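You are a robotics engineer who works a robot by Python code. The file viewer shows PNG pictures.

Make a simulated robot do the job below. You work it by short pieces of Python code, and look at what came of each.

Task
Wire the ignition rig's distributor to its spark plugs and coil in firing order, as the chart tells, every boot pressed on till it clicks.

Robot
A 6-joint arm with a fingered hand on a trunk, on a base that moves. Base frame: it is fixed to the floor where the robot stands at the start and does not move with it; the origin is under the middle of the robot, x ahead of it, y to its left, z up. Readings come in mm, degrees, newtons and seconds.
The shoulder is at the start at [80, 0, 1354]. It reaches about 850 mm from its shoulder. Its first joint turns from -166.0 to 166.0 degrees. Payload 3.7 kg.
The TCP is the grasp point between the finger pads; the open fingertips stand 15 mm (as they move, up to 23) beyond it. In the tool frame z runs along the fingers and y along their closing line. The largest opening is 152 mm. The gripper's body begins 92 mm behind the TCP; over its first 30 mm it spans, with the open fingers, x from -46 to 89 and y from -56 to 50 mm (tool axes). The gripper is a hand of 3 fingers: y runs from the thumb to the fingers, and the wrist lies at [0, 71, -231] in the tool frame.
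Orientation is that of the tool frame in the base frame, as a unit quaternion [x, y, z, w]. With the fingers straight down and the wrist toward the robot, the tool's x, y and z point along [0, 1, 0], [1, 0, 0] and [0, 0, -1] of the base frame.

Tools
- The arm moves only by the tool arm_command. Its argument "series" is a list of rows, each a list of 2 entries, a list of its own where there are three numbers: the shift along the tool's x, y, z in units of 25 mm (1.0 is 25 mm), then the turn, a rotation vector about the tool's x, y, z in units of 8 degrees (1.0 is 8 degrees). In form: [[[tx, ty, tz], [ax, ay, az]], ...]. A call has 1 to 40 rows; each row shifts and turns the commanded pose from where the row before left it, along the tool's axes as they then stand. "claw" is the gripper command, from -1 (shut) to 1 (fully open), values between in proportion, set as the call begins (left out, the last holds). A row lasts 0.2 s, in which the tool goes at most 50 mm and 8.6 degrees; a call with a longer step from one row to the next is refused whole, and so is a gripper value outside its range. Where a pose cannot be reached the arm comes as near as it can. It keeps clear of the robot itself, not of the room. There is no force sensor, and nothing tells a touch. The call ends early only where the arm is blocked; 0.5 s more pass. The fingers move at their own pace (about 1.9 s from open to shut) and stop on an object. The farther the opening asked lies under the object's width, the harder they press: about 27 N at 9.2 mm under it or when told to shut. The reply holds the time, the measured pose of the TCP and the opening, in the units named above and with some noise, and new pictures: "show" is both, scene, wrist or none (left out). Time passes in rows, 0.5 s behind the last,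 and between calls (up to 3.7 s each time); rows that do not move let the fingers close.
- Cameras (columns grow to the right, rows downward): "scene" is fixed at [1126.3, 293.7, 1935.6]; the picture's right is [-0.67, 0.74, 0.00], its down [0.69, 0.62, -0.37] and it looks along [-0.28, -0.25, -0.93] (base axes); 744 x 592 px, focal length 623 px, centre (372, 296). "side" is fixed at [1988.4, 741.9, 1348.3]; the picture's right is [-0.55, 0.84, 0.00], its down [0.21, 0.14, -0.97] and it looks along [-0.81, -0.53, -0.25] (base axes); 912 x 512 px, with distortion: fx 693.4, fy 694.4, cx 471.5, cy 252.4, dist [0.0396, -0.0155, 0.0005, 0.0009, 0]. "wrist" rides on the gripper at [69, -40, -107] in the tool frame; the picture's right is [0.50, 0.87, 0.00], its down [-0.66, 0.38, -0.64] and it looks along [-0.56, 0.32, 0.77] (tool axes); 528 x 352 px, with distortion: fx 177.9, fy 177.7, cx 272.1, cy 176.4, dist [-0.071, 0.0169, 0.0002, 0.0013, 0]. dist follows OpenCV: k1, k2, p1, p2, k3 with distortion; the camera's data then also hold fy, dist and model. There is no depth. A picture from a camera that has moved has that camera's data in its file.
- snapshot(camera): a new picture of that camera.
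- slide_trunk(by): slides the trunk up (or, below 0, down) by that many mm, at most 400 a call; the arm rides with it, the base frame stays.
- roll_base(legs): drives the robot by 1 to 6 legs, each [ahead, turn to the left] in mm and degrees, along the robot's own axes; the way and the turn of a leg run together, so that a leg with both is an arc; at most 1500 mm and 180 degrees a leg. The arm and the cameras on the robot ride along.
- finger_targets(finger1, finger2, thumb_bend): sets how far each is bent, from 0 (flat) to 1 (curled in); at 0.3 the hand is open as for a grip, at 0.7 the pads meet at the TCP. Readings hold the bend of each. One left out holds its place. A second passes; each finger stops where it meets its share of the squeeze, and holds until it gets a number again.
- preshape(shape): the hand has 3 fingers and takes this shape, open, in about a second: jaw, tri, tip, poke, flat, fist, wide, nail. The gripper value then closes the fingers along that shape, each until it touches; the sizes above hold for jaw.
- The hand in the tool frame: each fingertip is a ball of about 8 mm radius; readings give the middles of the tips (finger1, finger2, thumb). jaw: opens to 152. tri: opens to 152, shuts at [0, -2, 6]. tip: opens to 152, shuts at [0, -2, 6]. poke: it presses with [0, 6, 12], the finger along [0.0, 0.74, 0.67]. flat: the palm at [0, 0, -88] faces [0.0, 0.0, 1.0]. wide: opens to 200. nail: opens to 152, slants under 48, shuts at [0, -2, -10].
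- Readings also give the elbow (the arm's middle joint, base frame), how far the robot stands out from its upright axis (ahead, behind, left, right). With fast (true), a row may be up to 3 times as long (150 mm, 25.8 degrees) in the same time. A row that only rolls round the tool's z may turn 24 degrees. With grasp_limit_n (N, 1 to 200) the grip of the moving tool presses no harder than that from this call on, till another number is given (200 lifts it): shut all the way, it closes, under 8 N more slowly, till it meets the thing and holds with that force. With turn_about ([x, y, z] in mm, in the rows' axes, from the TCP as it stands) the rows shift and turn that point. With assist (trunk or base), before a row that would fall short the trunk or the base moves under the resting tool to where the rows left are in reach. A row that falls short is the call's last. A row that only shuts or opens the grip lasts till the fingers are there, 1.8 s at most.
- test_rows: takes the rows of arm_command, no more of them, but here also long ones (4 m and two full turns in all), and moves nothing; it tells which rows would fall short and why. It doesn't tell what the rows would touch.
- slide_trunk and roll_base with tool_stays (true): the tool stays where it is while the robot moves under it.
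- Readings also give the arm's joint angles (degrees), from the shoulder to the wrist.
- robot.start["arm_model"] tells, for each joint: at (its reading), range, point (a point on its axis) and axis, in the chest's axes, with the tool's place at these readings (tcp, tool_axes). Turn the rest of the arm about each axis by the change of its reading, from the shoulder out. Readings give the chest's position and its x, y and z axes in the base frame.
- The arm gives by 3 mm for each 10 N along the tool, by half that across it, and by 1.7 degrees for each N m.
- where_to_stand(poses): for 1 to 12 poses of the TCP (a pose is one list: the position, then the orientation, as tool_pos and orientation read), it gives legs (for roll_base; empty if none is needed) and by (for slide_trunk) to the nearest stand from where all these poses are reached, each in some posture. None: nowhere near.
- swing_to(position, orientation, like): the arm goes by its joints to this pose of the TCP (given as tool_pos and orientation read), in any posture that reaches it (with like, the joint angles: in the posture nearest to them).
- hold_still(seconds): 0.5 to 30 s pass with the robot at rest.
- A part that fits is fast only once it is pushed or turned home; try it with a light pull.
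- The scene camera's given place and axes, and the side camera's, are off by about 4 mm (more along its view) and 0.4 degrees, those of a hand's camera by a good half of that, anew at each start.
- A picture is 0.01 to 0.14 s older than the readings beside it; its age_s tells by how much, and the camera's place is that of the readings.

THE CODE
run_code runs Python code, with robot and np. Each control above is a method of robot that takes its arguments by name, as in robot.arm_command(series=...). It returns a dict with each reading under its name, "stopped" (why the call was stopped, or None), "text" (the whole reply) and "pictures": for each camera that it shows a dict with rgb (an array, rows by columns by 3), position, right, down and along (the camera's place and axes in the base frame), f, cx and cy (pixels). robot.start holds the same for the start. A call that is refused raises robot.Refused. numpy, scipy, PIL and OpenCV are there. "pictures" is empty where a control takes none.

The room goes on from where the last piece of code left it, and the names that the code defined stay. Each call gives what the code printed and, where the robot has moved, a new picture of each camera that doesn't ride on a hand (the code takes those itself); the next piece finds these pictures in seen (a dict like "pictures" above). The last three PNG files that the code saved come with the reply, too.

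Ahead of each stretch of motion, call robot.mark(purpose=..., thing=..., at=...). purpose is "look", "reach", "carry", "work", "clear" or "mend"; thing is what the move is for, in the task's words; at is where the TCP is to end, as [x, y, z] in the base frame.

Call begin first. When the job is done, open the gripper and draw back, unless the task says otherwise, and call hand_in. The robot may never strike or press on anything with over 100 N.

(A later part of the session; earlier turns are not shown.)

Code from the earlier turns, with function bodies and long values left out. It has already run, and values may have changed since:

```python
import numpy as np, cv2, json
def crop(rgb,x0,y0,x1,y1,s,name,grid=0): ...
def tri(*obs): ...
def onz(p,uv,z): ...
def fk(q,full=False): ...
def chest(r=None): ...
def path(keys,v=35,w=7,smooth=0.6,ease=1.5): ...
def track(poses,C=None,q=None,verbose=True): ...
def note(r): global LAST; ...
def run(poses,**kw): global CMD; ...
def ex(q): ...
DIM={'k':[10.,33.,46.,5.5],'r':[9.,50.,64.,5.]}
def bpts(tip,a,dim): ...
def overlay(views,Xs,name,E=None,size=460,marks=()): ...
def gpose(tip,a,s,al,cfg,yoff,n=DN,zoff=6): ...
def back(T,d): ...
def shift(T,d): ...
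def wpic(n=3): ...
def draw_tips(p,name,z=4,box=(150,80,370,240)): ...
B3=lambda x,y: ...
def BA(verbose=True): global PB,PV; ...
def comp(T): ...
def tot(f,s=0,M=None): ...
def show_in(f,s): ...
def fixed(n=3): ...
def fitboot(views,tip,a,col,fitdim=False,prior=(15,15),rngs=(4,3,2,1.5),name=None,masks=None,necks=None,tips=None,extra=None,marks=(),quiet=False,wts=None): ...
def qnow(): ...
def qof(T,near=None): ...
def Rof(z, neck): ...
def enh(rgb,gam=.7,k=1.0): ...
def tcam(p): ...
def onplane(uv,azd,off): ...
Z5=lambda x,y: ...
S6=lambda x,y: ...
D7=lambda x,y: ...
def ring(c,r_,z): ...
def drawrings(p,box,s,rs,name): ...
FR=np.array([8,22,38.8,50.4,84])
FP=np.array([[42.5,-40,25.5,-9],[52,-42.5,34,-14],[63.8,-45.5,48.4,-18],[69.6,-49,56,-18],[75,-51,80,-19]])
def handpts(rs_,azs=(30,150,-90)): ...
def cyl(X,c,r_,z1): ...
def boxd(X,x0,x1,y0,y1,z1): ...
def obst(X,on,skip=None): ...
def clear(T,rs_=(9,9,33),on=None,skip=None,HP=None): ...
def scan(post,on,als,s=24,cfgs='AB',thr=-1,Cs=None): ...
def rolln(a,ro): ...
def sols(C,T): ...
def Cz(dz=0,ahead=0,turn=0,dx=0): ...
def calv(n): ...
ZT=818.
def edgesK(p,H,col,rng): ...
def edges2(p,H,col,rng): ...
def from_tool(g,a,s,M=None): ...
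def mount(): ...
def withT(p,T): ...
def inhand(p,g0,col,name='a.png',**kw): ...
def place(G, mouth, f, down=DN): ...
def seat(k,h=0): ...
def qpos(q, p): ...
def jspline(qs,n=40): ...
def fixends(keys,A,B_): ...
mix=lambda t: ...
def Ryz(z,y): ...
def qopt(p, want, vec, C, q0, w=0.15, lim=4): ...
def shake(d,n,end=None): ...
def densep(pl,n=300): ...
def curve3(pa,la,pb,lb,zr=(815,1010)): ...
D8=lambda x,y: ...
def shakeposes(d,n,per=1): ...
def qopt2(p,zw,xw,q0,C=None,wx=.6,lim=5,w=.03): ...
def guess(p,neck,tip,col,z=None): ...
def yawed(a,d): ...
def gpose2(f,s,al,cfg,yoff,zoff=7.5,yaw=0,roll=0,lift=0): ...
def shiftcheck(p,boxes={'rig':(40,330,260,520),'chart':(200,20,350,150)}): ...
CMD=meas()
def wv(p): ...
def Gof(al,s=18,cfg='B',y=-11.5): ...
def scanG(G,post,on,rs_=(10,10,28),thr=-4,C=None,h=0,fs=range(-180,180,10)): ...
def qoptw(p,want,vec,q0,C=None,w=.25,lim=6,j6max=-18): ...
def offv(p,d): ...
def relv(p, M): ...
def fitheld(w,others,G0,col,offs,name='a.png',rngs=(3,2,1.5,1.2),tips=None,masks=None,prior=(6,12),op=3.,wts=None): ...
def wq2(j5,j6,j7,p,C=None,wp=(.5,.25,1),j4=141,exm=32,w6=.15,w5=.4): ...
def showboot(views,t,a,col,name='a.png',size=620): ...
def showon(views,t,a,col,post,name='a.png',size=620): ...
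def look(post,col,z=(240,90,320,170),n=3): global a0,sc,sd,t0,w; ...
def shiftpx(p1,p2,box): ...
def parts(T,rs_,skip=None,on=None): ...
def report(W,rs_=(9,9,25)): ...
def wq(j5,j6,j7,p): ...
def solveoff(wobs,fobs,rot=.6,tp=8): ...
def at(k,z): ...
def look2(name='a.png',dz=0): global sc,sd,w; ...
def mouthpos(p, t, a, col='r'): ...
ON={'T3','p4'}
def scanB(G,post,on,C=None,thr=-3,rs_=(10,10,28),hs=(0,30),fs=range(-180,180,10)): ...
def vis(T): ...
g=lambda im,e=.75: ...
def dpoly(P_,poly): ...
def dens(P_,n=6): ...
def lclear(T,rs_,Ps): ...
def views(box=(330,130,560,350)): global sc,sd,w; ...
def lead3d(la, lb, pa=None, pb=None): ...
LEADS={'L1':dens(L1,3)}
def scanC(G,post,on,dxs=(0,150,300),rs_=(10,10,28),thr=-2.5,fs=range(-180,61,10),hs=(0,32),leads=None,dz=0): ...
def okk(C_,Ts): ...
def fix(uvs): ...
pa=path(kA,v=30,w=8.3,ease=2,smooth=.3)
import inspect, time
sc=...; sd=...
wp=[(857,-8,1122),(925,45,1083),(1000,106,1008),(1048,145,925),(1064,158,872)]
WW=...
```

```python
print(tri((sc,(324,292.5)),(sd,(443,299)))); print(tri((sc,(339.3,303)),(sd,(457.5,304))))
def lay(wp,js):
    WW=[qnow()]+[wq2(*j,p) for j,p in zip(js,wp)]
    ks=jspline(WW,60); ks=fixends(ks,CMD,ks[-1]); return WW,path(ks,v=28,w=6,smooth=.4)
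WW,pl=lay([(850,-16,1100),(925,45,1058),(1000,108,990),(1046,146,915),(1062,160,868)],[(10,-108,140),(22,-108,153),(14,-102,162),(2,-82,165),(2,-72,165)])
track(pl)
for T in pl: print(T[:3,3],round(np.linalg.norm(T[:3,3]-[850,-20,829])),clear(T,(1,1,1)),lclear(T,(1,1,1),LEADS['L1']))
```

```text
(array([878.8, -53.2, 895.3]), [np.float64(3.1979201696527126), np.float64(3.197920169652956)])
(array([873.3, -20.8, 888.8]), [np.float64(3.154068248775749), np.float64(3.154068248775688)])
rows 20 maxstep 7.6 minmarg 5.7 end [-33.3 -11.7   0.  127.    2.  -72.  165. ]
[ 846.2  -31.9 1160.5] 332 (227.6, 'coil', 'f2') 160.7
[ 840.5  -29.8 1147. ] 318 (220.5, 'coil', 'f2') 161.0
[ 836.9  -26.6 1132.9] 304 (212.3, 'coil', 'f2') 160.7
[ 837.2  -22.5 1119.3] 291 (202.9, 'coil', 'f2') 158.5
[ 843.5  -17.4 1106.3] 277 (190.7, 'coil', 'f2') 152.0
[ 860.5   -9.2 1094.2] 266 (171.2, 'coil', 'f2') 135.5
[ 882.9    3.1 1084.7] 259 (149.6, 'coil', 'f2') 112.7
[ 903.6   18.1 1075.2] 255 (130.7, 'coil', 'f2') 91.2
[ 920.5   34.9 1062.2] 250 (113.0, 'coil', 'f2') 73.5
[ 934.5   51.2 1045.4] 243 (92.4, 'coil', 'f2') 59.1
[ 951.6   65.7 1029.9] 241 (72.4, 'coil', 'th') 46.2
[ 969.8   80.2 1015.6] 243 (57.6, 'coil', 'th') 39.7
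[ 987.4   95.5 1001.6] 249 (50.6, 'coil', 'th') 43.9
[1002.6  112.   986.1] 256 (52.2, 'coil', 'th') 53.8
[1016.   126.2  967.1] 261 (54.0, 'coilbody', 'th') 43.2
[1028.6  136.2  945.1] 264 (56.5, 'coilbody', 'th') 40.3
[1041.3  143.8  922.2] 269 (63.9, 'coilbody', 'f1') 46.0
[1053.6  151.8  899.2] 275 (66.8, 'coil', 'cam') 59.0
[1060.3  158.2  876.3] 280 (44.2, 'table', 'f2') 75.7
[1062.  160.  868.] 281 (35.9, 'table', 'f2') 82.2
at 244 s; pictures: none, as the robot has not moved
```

```python
WW,pl=lay([(832,-12,1102),(900,48,1060),(985,112,992),(1040,150,915),(1058,162,866)],[(8,-108,142),(24,-108,154),(16,-102,162),(2,-82,165),(2,-72,165)])
ok,ms,qs=track(pl)
print([ (T[:3,3].round().tolist(),round(np.linalg.norm(T[:3,3]-[845,-15,829]))) for T in pl[::2]])
print(min(clear(T,(1,1,1)) for T in pl),min(lclear(T,(1,1,1),LEADS['L1']) for T in pl),min(ex(q) for q in qs))
if ok and ms<14:
    robot.mark(purpose="carry",thing="coil lead (laid out flat for gripping a boot)",at=[1058,162,866])
    r=run(pl)
    views((380,230,600,400)); crop(sc['rgb'],260,230,460,460,5,'a.png',20)
```

```text
rows 21 maxstep 9.6 minmarg 5.7 end [-32.9 -12.1   0.  127.1   2.  -72.  165. ]
[([846.0, -32.0, 1161.0], 332), ([834.0, -26.0, 1136.0], 308), ([829.0, -16.0, 1113.0], 284), ([850.0, -0.0, 1091.0], 262), ([891.0, 29.0, 1070.0], 249), ([922.0, 60.0, 1037.0], 234), ([961.0, 87.0, 1011.0], 239), ([992.0, 122.0, 983.0], 253), ([1019.0, 145.0, 942.0], 262), ([1050.0, 155.0, 898.0], 275), ([1058.0, 162.0, 866.0], 279)]
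(33.9, 'table', 'f2') 48.9 48.491408127828656
t 249.0 pos [1059.4, 159.6, 864.5] dev [ 1.4 -2.4 -1.5] ang [-0.   0.  -0.2] q [-32.9, -11.8, 0.0, 126.6, 1.8, -71.9, 165.3] stopped None
at 249 s; pictures: scene, side, c.png, b.png, a.png
```

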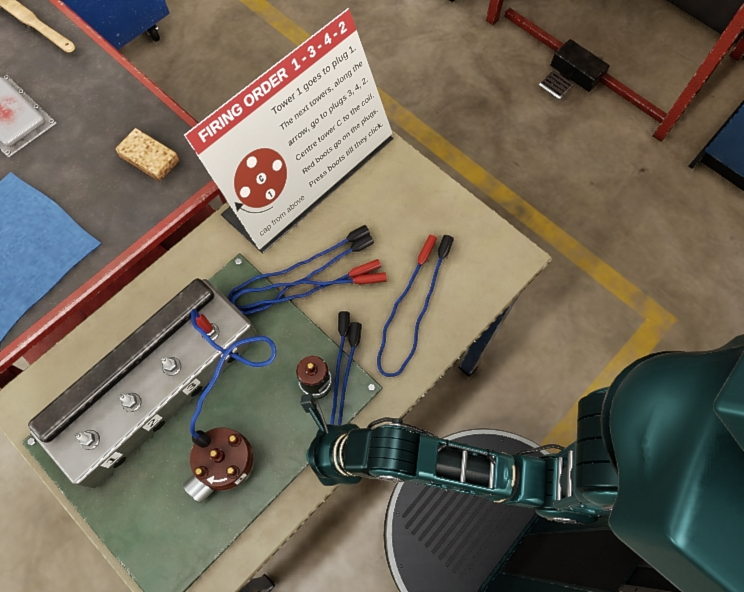

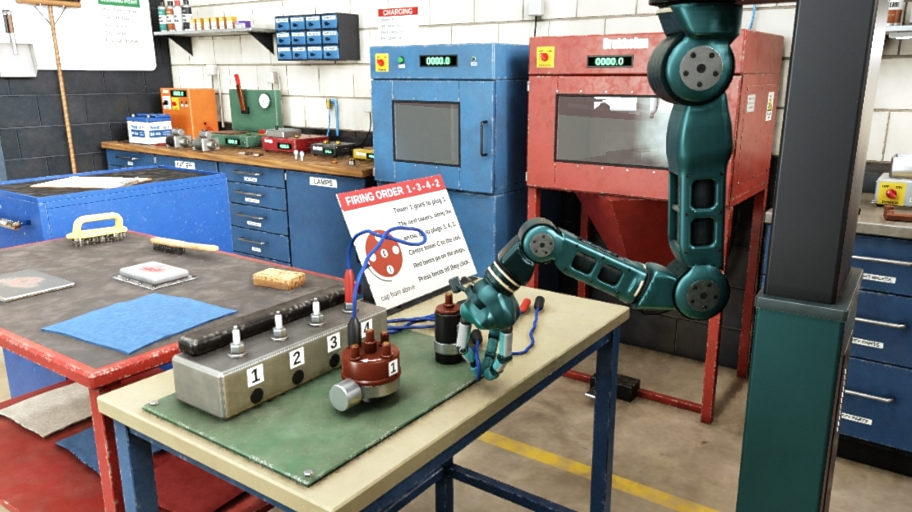

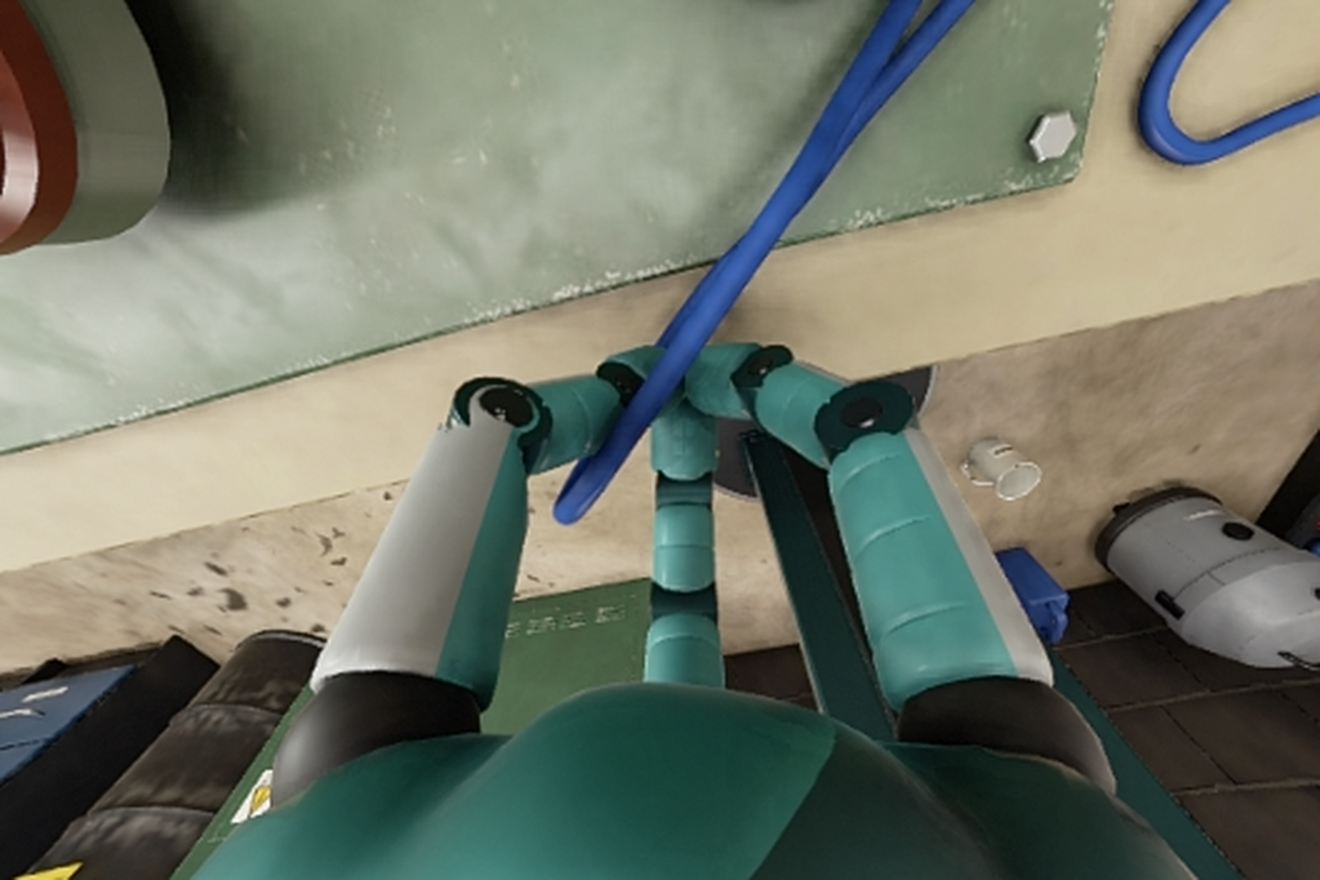

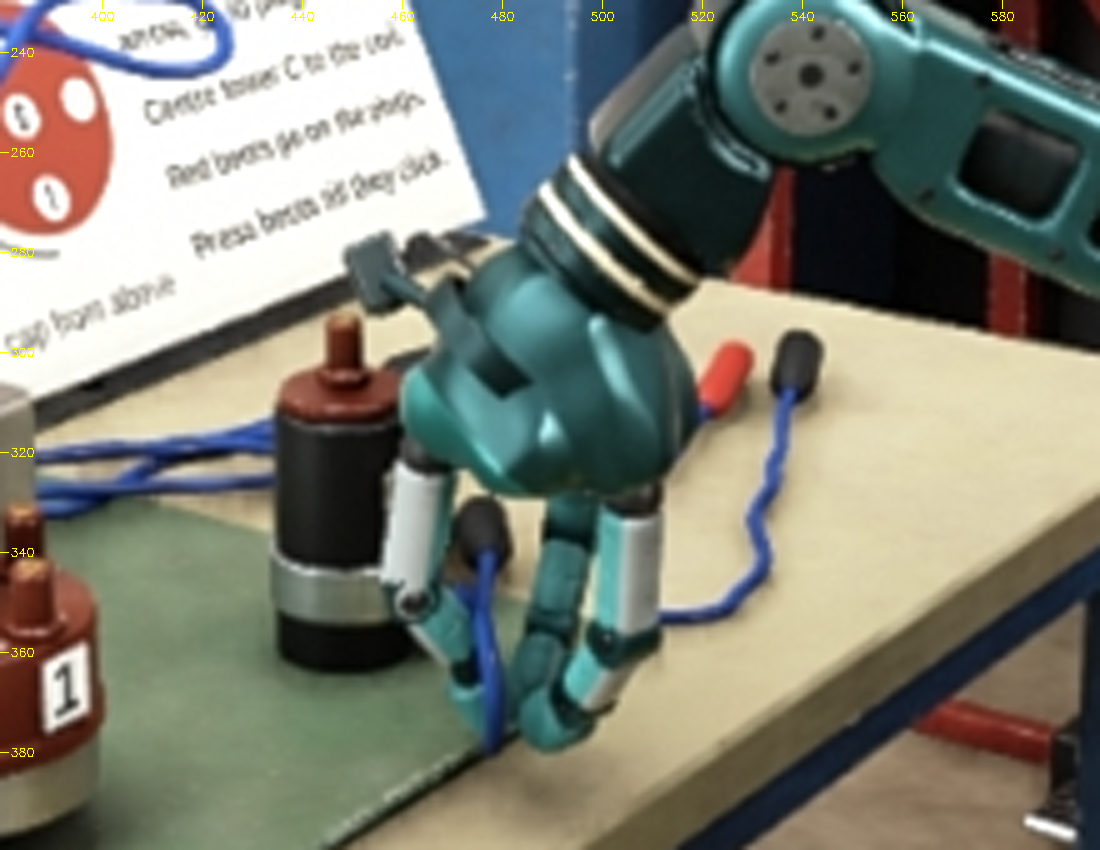

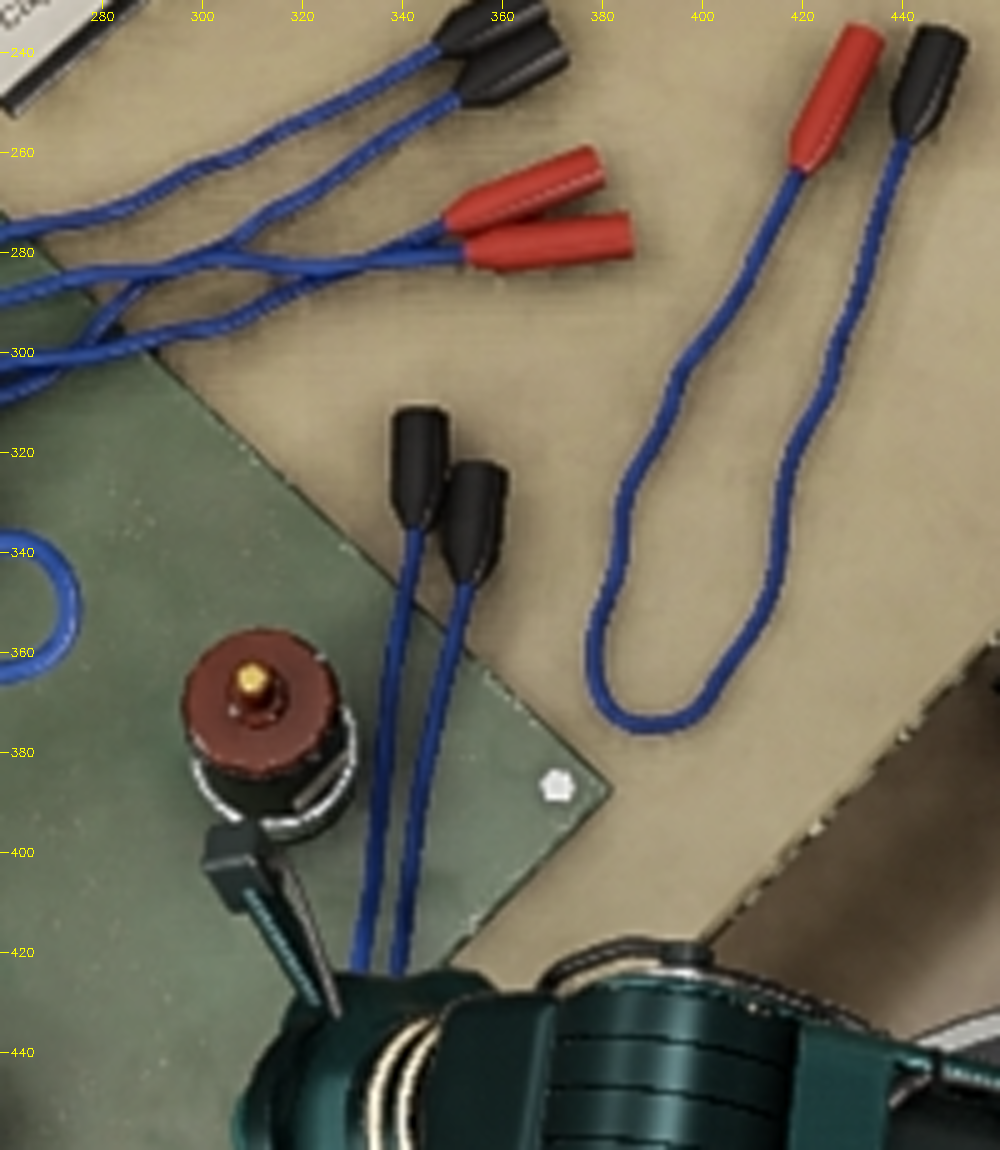

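```python
robot.mark(purpose="clear",thing="coil lead (let its bend go)",at=[1058,162,866])
r=robot.finger_targets(thumb_bend=0.53); note(r); print(r['fingertips'],r['bend'])
views((380,230,600,400)); crop(sc['rgb'],310,290,390,370,12,'a.png',10)
print(FR,FP)
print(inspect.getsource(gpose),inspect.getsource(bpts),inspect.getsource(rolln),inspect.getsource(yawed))
```

```text
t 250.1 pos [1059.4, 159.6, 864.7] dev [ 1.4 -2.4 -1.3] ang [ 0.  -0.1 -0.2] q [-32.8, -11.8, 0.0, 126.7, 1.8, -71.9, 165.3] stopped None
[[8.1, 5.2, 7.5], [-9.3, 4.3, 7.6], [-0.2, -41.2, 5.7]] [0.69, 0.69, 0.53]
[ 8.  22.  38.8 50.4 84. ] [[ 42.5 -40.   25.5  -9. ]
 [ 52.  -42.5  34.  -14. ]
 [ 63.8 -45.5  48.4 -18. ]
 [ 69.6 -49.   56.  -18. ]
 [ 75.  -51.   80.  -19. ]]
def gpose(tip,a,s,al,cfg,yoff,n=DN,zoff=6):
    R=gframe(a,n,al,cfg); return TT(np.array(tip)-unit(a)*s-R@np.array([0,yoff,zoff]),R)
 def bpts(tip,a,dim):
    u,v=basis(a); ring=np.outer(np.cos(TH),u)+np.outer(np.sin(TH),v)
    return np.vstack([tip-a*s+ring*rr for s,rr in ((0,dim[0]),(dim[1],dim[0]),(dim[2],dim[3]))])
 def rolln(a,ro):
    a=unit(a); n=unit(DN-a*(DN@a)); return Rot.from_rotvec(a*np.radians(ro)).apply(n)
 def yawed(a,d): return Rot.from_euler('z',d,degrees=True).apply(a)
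at 250 s; pictures: scene, side, c.png, b.png, a.png
```

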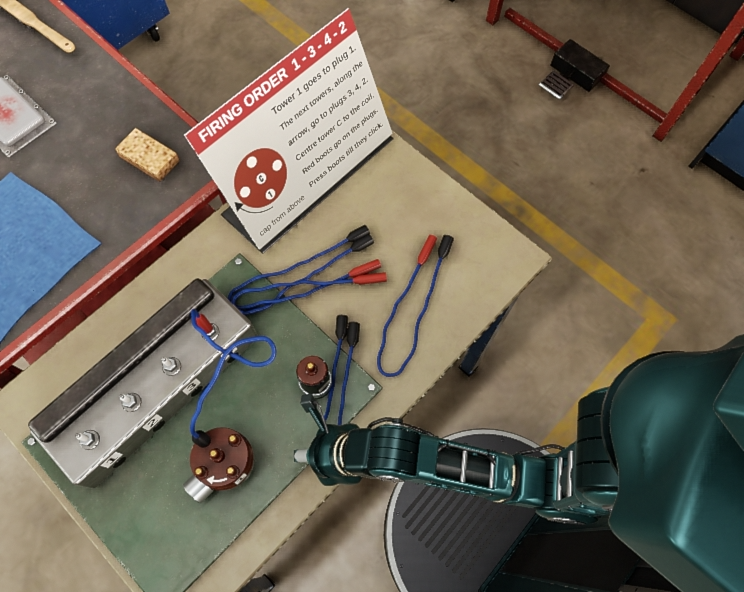

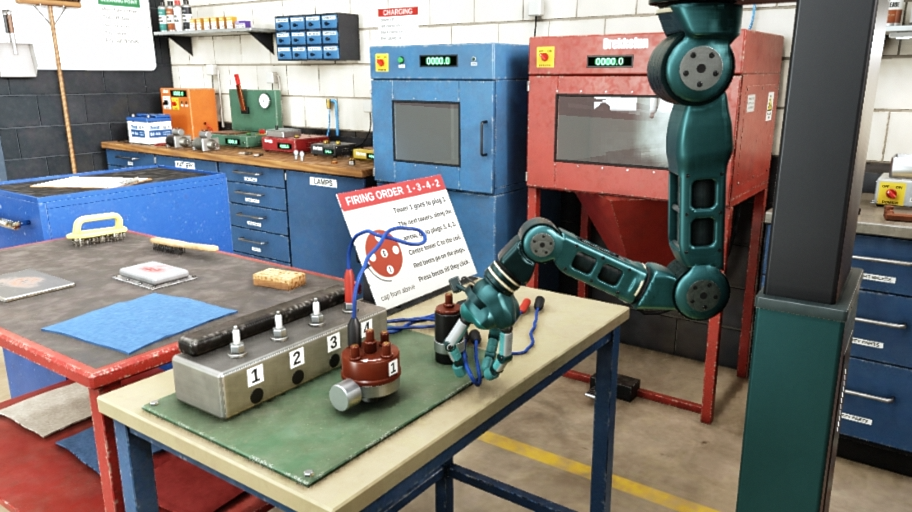

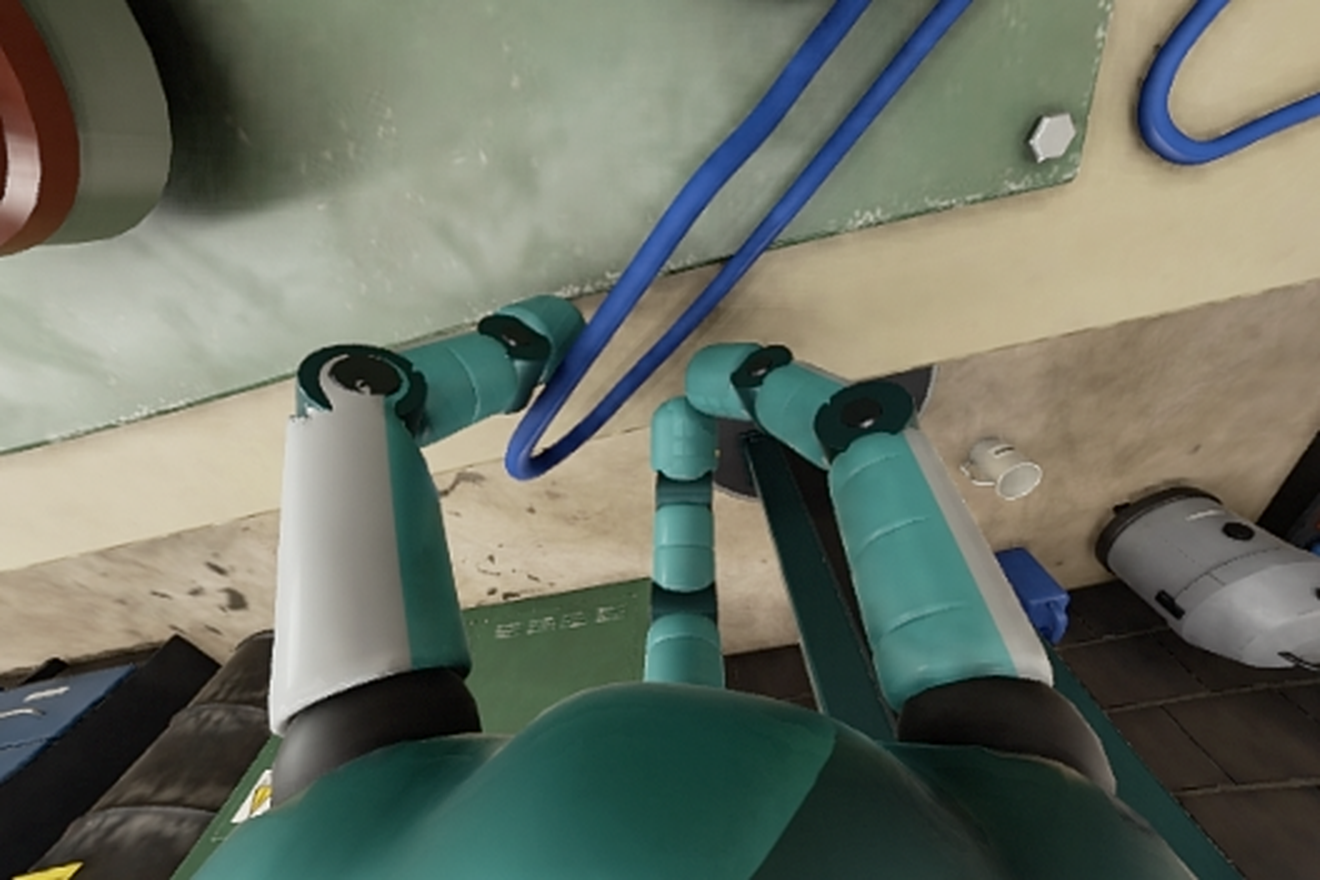

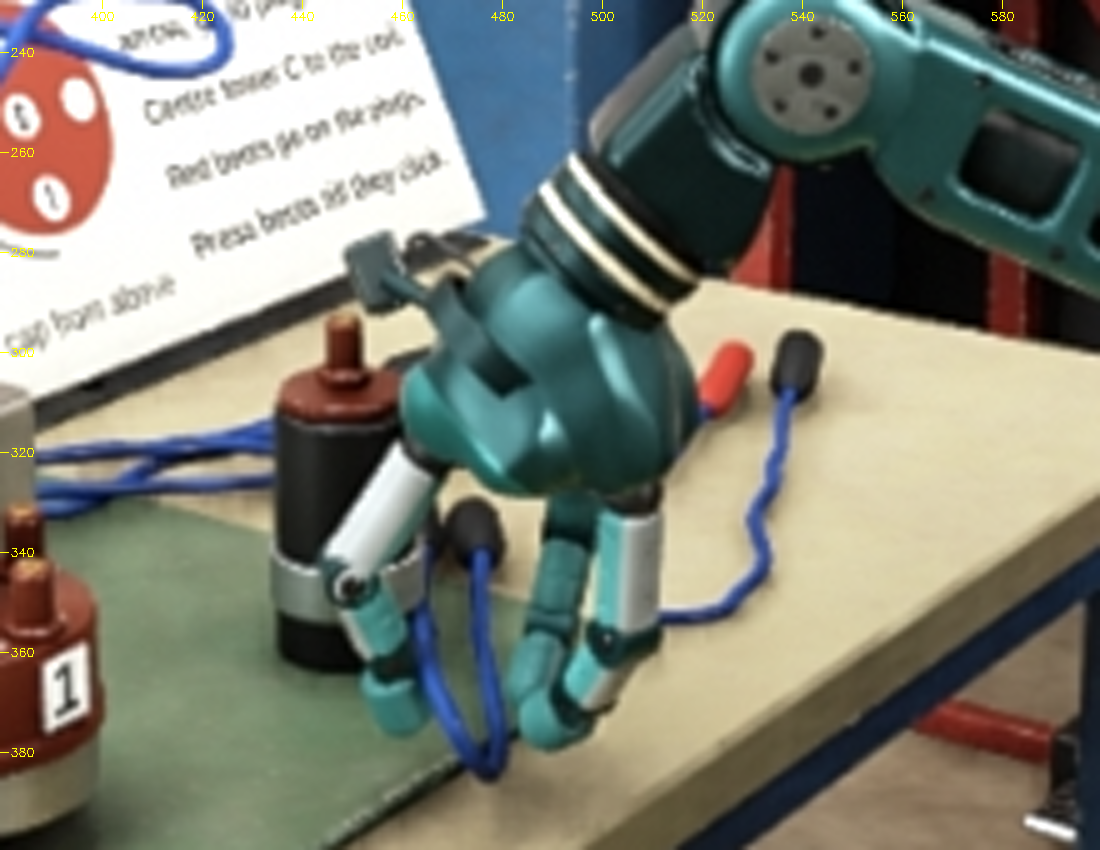

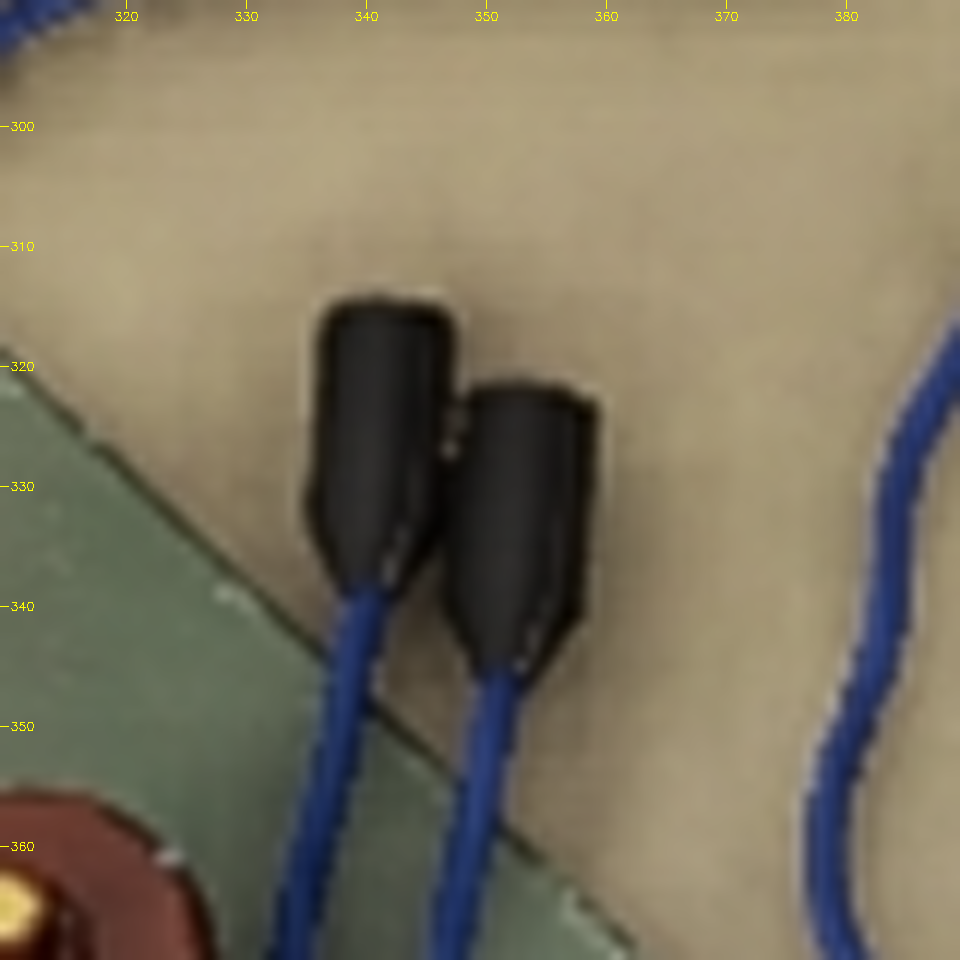

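```python
k1=guess(sc,(340.3,338.5),(341.8,315.3),'k'); k2=guess(sc,(351.3,345.3),(353.5,322.3),'k')
for k in (k1,k2): print(k[0],k[1]*100,np.degrees(np.arctan2(k[1][1],k[1][0]))%360)
def bootd(X,f,col):
    dm=DIM[col]; d=X-f[0]; s=-d@f[1]; r=np.linalg.norm(d+np.outer(s,f[1]),axis=1); R=np.interp(s,[dm[1],dm[2]],[dm[0],dm[3]])
    ds=np.maximum(np.maximum(-s,s-dm[2]),0); dr=r-R
    return np.where(ds>0,np.hypot(ds,np.maximum(dr,0)),dr)
def bclear(T,rs_,f,col):
    X=handpts(rs_); P_=X[:,:3]@T[:3,:3].T+T[:3,3]; d=bootd(P_,f,col)-X[:,3]
    return [round(float(d[X[:,4]==i].min()),1) for i in range(3)]
def lowest(T,rs_):
    X=handpts(rs_); P_=X[:,:3]@T[:3,:3].T+T[:3,3]; d=P_[:,2]-X[:,3]-np.where((P_[:,0]>917)&(P_[:,1]<138),826,ZT)
    return [round(float(d[X[:,4]==i].min()),1) for i in range(3)]
RS=(9,10,41)
for s,al,yo in [(18,30,-13.5),(-10,0,-39),(-10,10,-39),(-12,20,-39),(-14,30,-39),(-10,10,-21),(6,15,-21)]:
    T=gpose2(k2,s,al,'B',yo); print(s,al,yo,T[:3,3],'b1',bclear(T,RS,k1,'k'),'b2',bclear(T,RS,k2,'k'),lowest(T,RS),clear(T,RS,)[1:],[q.round().tolist() for q in sols(chest(),T)])
for al in (30,22):
    for s in (18,22,26):
        print(al,s); scanC(Gof(al,s,'B',-13.5),'C',ON,dxs=(0,300),fs=range(-130,-39,10),rs_=(10,10,32)); scanC(Gof(al,s,'B',-13.5),'coil',ON,dxs=(0,300),fs=range(-130,1,10),rs_=(10,10,32))
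```

```text
[871.9 -15.5 829.2] [-76.7 -64.1   0. ] 219.8990551736045
[867.   10.2 829.2] [-79.  -61.3   0. ] 217.81658303561844
18 30 -13.5 [875.9  34.2 835.7] b1 [21.5, 24.2, -13.7] b2 [-0.5, -0.5, 8.3] [8.4, 0.2, 4.5] ('table', 'f2') [[-3.0, -6.0, 0.0, 109.0, 3.0, -55.0, 134.0]]
-10 0 -39 [835.2  34.8 836.7] b1 [47.9, 47.7, 0.7] b2 [28.9, 24.9, 1.3] [4.7, 4.7, 4.7] ('table', 'f1') [[20.0, 9.0, 0.0, 98.0, 33.0, -84.0, 127.0]]
-10 10 -39 [836.2  35.6 836.6] b1 [47.9, 47.6, 0.6] b2 [28.8, 24.8, -0.6] [6.0, 3.2, 4.7] ('table', 'f2') [[16.0, 4.0, 0.0, 105.0, 26.0, -77.0, 125.0]]
-12 20 -39 [835.6  35.2 836.2] b1 [48.1, 47.7, 0.4] b2 [29.5, 25.0, -1.0] [7.3, 1.6, 4.6] ('table', 'f2') [[11.0, -2.0, 0.0, 108.0, 19.0, -67.0, 123.0]]
-14 30 -39 [835.   34.7 835.7] b1 [48.3, 47.9, 0.1] b2 [30.3, 25.4, -1.4] [8.4, 0.2, 4.5] ('table', 'f2') [[6.0, -6.0, 0.0, 109.0, 11.0, -56.0, 124.0]]
-10 10 -21 [847.2  21.4 836.6] b1 [30.0, 29.7, -15.7] b2 [14.6, 6.8, 5.2] [6.0, 3.2, 4.7] ('table', 'f2') [[13.0, 5.0, 0.0, 102.0, 25.0, -75.0, 127.0]]
6 15 -21 [860.4  31.6 836.4] b1 [29.3, 29.1, -16.2] b2 [6.6, 6.8, 0.9] [6.7, 2.4, 4.6] ('table', 'f2') [[9.0, 1.0, 0.0, 107.0, 20.0, -70.0, 128.0]]
30 18
   C ['T3', 'p4'] -100:1/L24[.X] -90:4/L27[.X] -80:5/L24[X.] -70:-1/L21[X.]
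   coil ['T3', 'p4'] -130:3/L10[.X] -120:3/L16[.X] -110:3/L22[.X] -100:3/L28[XX] -90:3/L34[XX] -80:3/L40[XX] -70:3/L45[.X] -60:3/L49[.X] -50:3/L53[.X] -30:3/L60[X.] -20:3/L63[X.] -10:3/L66[X.] 0:3/L68[.X]
30 22
   C ['T3', 'p4'] -110:-1/L21[.X] -100:3/L24[.X] -90:6/L27[.X] -80:6/L24[X.] -70:1/L21[X.]
   coil ['T3', 'p4'] -130:7/L8[.X] -120:7/L14[.X] -110:7/L20[.X] -100:7/L27[XX] -90:7/L32[XX] -80:7/L38[XX] -70:7/L42[.X] -60:7/L47[.X] -50:7/L51[.X] -30:7/L58[X.] -20:7/L61[X.] -10:7/L64[X.] 0:7/L66[.X]
30 26
   C ['T3', 'p4'] -110:2/L20[.X] -100:6/L23[.X] -90:8/L26[.X] -80:8/L24[X.] -70:3/L21[X.] -60:0/L18[X.] -50:-0/L14[X.] -40:-0/L11[XX]
   coil ['T3', 'p4'] -130:11/L6[.X] -120:11/L12[.X] -110:11/L19[.X] -100:11/L25[XX] -90:11/L31[XX] -80:11/L36[XX] -70:11/L40[.X] -60:11/L45[.X] -50:11/L49[.X] -30:11/L56[X.] -20:11/L59[X.] -10:11/L62[X.] 0:11/L64[.X]
22 18
   C ['T3', 'p4'] -100:-1/L25[.X] -90:3/L27[X.] -80:5/L24[X.] -70:-1/L21[X.]
   coil ['T3', 'p4'] -130:1/L16[.X] -120:1/L23[.X] -110:1/L30[.X] -100:1/L36[X.] -90:1/L41[XX] -80:1/L46[XX] -70:1/L50[.X] -60:1/L54[.X] -20:1/L66[X.] -10:1/L69[.X] 0:1/L71[.X]
22 22
   C ['T3', 'p4'] -100:1/L25[.X] -90:4/L27[X.] -80:5/L24[X.] -70:-1/L21[X.]
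   coil ['T3', 'p4'] -130:4/L14[.X] -120:4/L21[.X] -110:4/L27[.X] -100:4/L34[X.] -90:4/L39[XX] -80:4/L43[XX] -70:4/L47[.X] -60:4/L51[.X] -20:4/L64[X.] 0:4/L68[.X]
22 26
   C ['T3', 'p4'] -110:-1/L21[.X] -100:3/L24[.X] -90:7/L27[X.] -80:6/L24[X.] -70:1/L21[X.]
   coil ['T3', 'p4'] -130:8/L12[.X] -120:8/L19[.X] -110:8/L26[.X] -100:8/L31[X.] -90:8/L36[XX] -80:8/L41[XX] -70:8/L45[.X] -60:8/L48[.X] -50:8/L52[.X] -20:8/L62[X.] -10:8/L64[X.] 0:8/L66[.X]
at 250 s; pictures: none, as the robot has not moved
```

```python
Tp=gpose2(k2,-12,20,'B',-39,lift=48); qp=sols(chest(),Tp)[0]
WW=[qnow(),wq2(2,-78,165,(1062,147,895)),wq2(3,-88,162,(1035,140,965)),wq2(10,-88,150,(965,118,975)),wq2(16,-80,134,(885,70,940)),qp]
ks=jspline(WW,60); ks=fixends(ks,CMD,Tp); pl=path(ks,v=32,w=7,smooth=.3)
ok,ms,qs=track(pl)
for T in pl: print(T[:3,3],parts(T,RS)['th'],parts(T,RS)['cam'],clear(T,RS),lclear(T,RS,LEADS['L1']))
```

```text
rows 13 maxstep 10.2 minmarg 5.7 end [ 11.    0.4   0.  116.8  18.2 -77.  126.9]
[1059.8  157.2  875.7] (37.6, 'table') (56.6, 'coil') (37.6, 'table', 'th') 75.0
[1060.5  147.   903.1] (65.5, 'table') (70.8, 'coil') (65.5, 'table', 'th') 51.7
[1054.5  142.3  934. ] (75.7, 'coilbody') (93.7, 'coil') (65.5, 'coilbody', 'f1') 39.7
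[1038.9  140.3  961.1] (66.0, 'coilbody') (115.0, 'coil') (66.0, 'coilbody', 'th') 43.0
[1009.7  132.1  969.6] (45.8, 'coilbody') (117.4, 'coil') (45.8, 'coilbody', 'th') 43.0
[979.8 121.7 973.6] (32.4, 'coilbody') (121.0, 'coil') (32.4, 'coilbody', 'th') 51.9
[950.8 109.  973.1] (27.8, 'coilbody') (127.2, 'coil') (27.8, 'coilbody', 'th') 63.6
[926.2  91.5 963.1] (26.0, 'coilbody') (132.0, 'coil') (26.0, 'coilbody', 'th') 73.3
[901.5  76.7 949.6] (38.7, 'coilbody') (137.6, 'coil') (38.7, 'coilbody', 'th') 91.2
[876.1  66.8 933.2] (52.6, 'coilbody') (142.2, 'coil') (52.6, 'coilbody', 'th') 107.9
[856.4  54.2 911.6] (60.7, 'coilbody') (142.9, 'coil') (60.7, 'coilbody', 'th') 123.5
[841.   40.5 891.2] (60.3, 'table') (142.3, 'coilbody') (56.5, 'table', 'f2') 136.3
[835.6  35.2 884.2] (52.6, 'table') (143.8, 'coilbody') (49.6, 'table', 'f2') 140.8
at 250 s; pictures: none, as the robot has not moved
```

```python
WW[1]=wq2(2,-77,165,(1068,146,890))
ks=jspline(WW,60); ks=fixends(ks,CMD,Tp); pl=path(ks,v=30,w=7,smooth=.3,ease=2)
ok,ms,qs=track(pl); print(min(clear(T,RS) for T in pl),min(lclear(T,RS,LEADS['L1']) for T in pl))
robot.mark(purpose="reach",thing="black boot of the coil lead",at=Tp[:3,3].round().tolist())
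r=run(pl)
views((400,230,560,400)); crop(sc['rgb'],260,230,460,500,4,'a.png',20)
```

```text
rows 15 maxstep 9.5 minmarg 5.7 end [ 11.    0.4   0.  116.8  18.2 -77.  126.9]
(25.5, 'coilbody', 'th') 38.9
t 253.4 pos [835.4, 32.8, 883.8] dev [-0.2 -2.4 -0.4] ang [ 0.2 -0.1 -0.1] q [10.9, 0.7, 0.0, 116.5, 18.1, -77.0, 127.2] stopped None
at 253 s; pictures: scene, side, c.png, b.png, a.png
```

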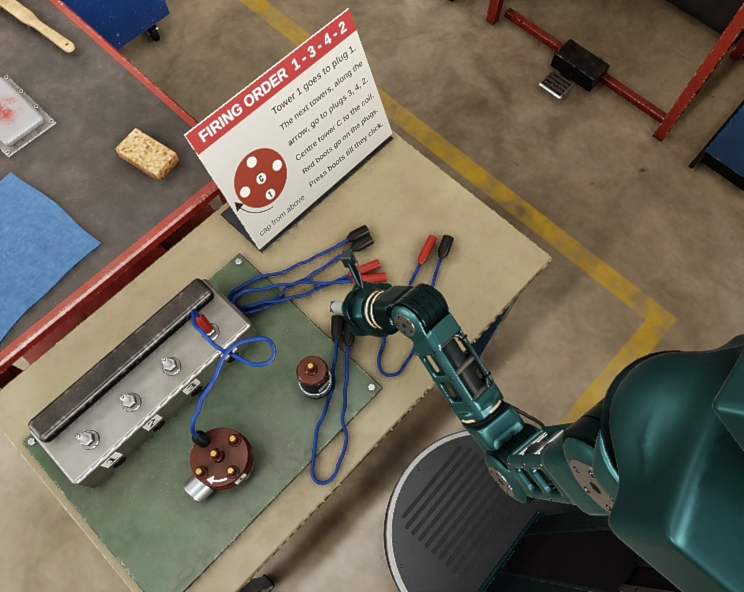

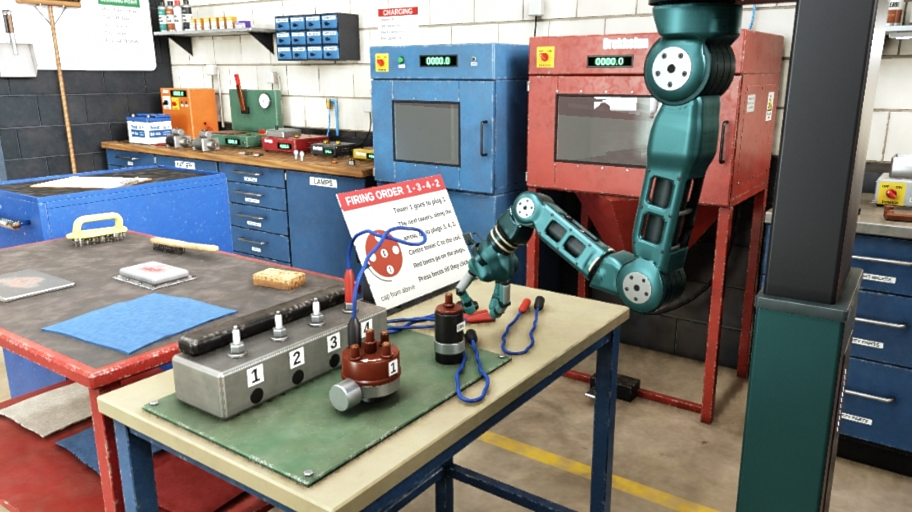

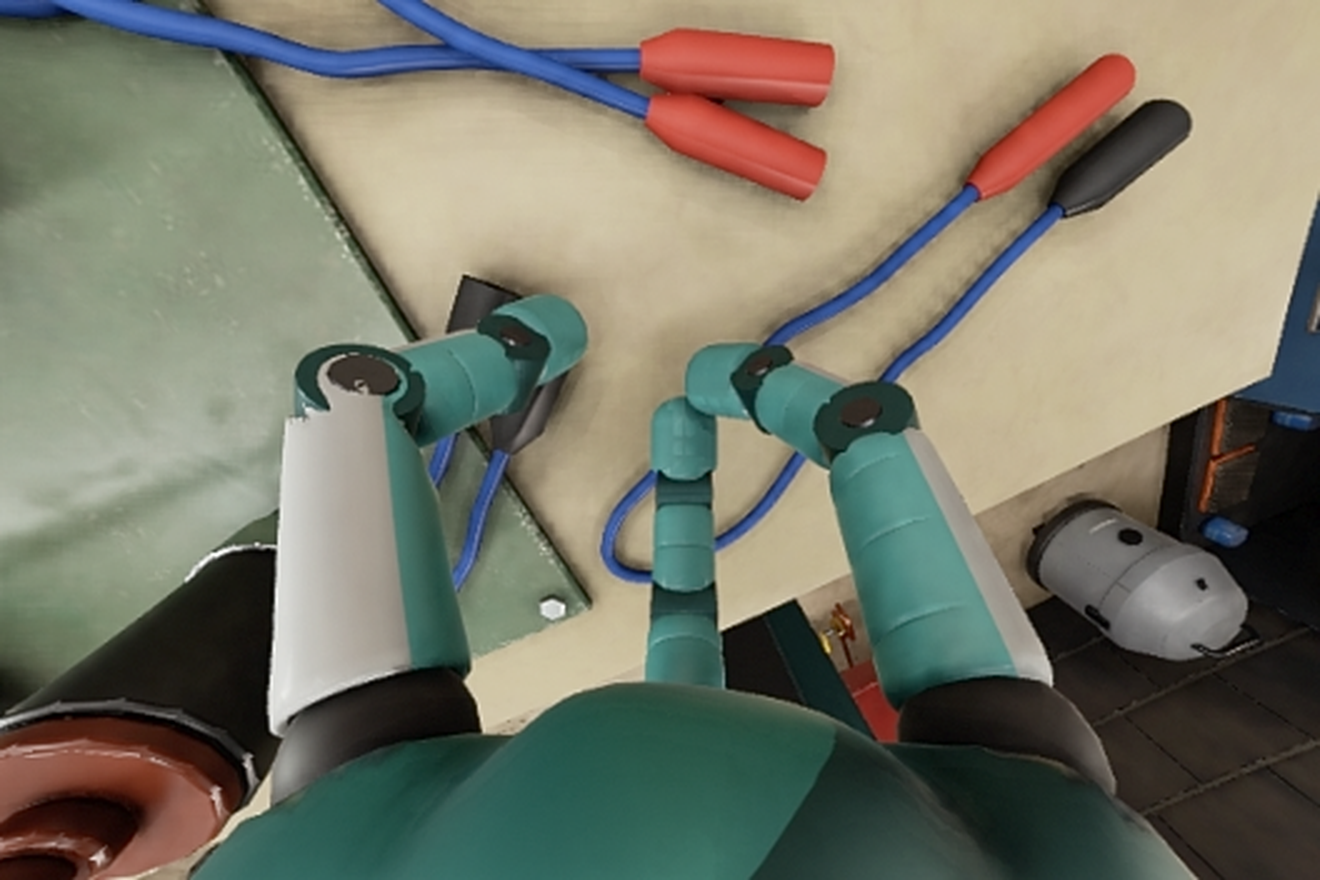

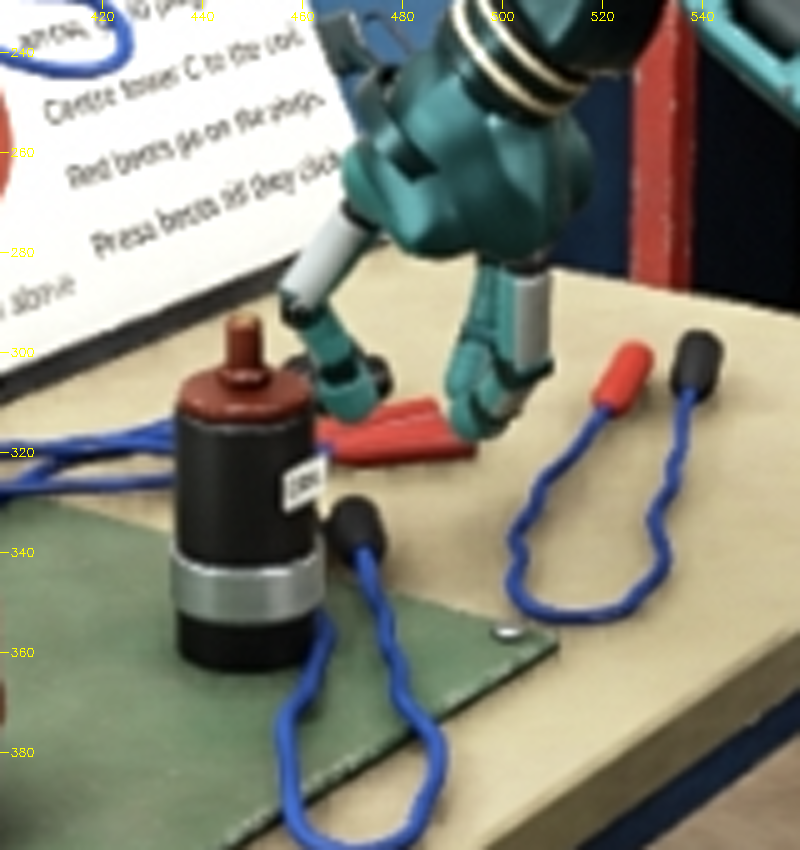

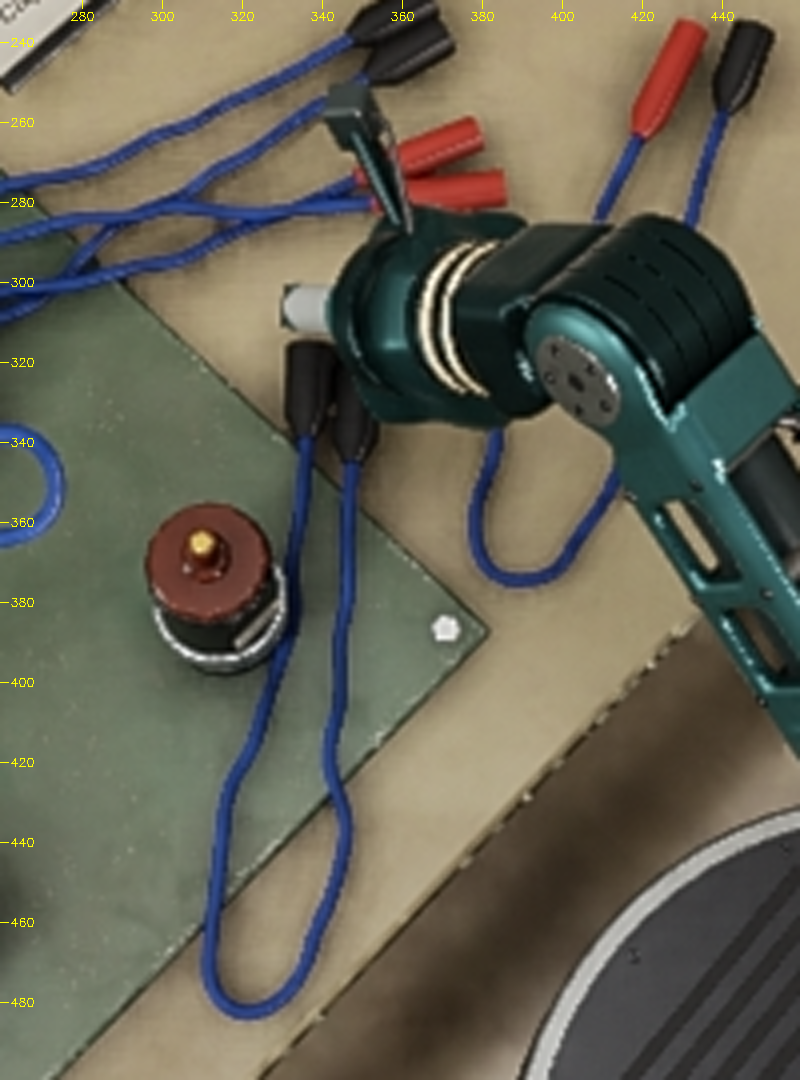

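```python
sc,sd=fixed(4); w=wpic(4)
crop(g(sc['rgb'],.7),315,300,375,360,16,'a.png',10); crop(g(w['rgb'],.7),150,95,250,215,9,'b.png',10)
```

```text
at 253 s; pictures: a.png, b.png
```

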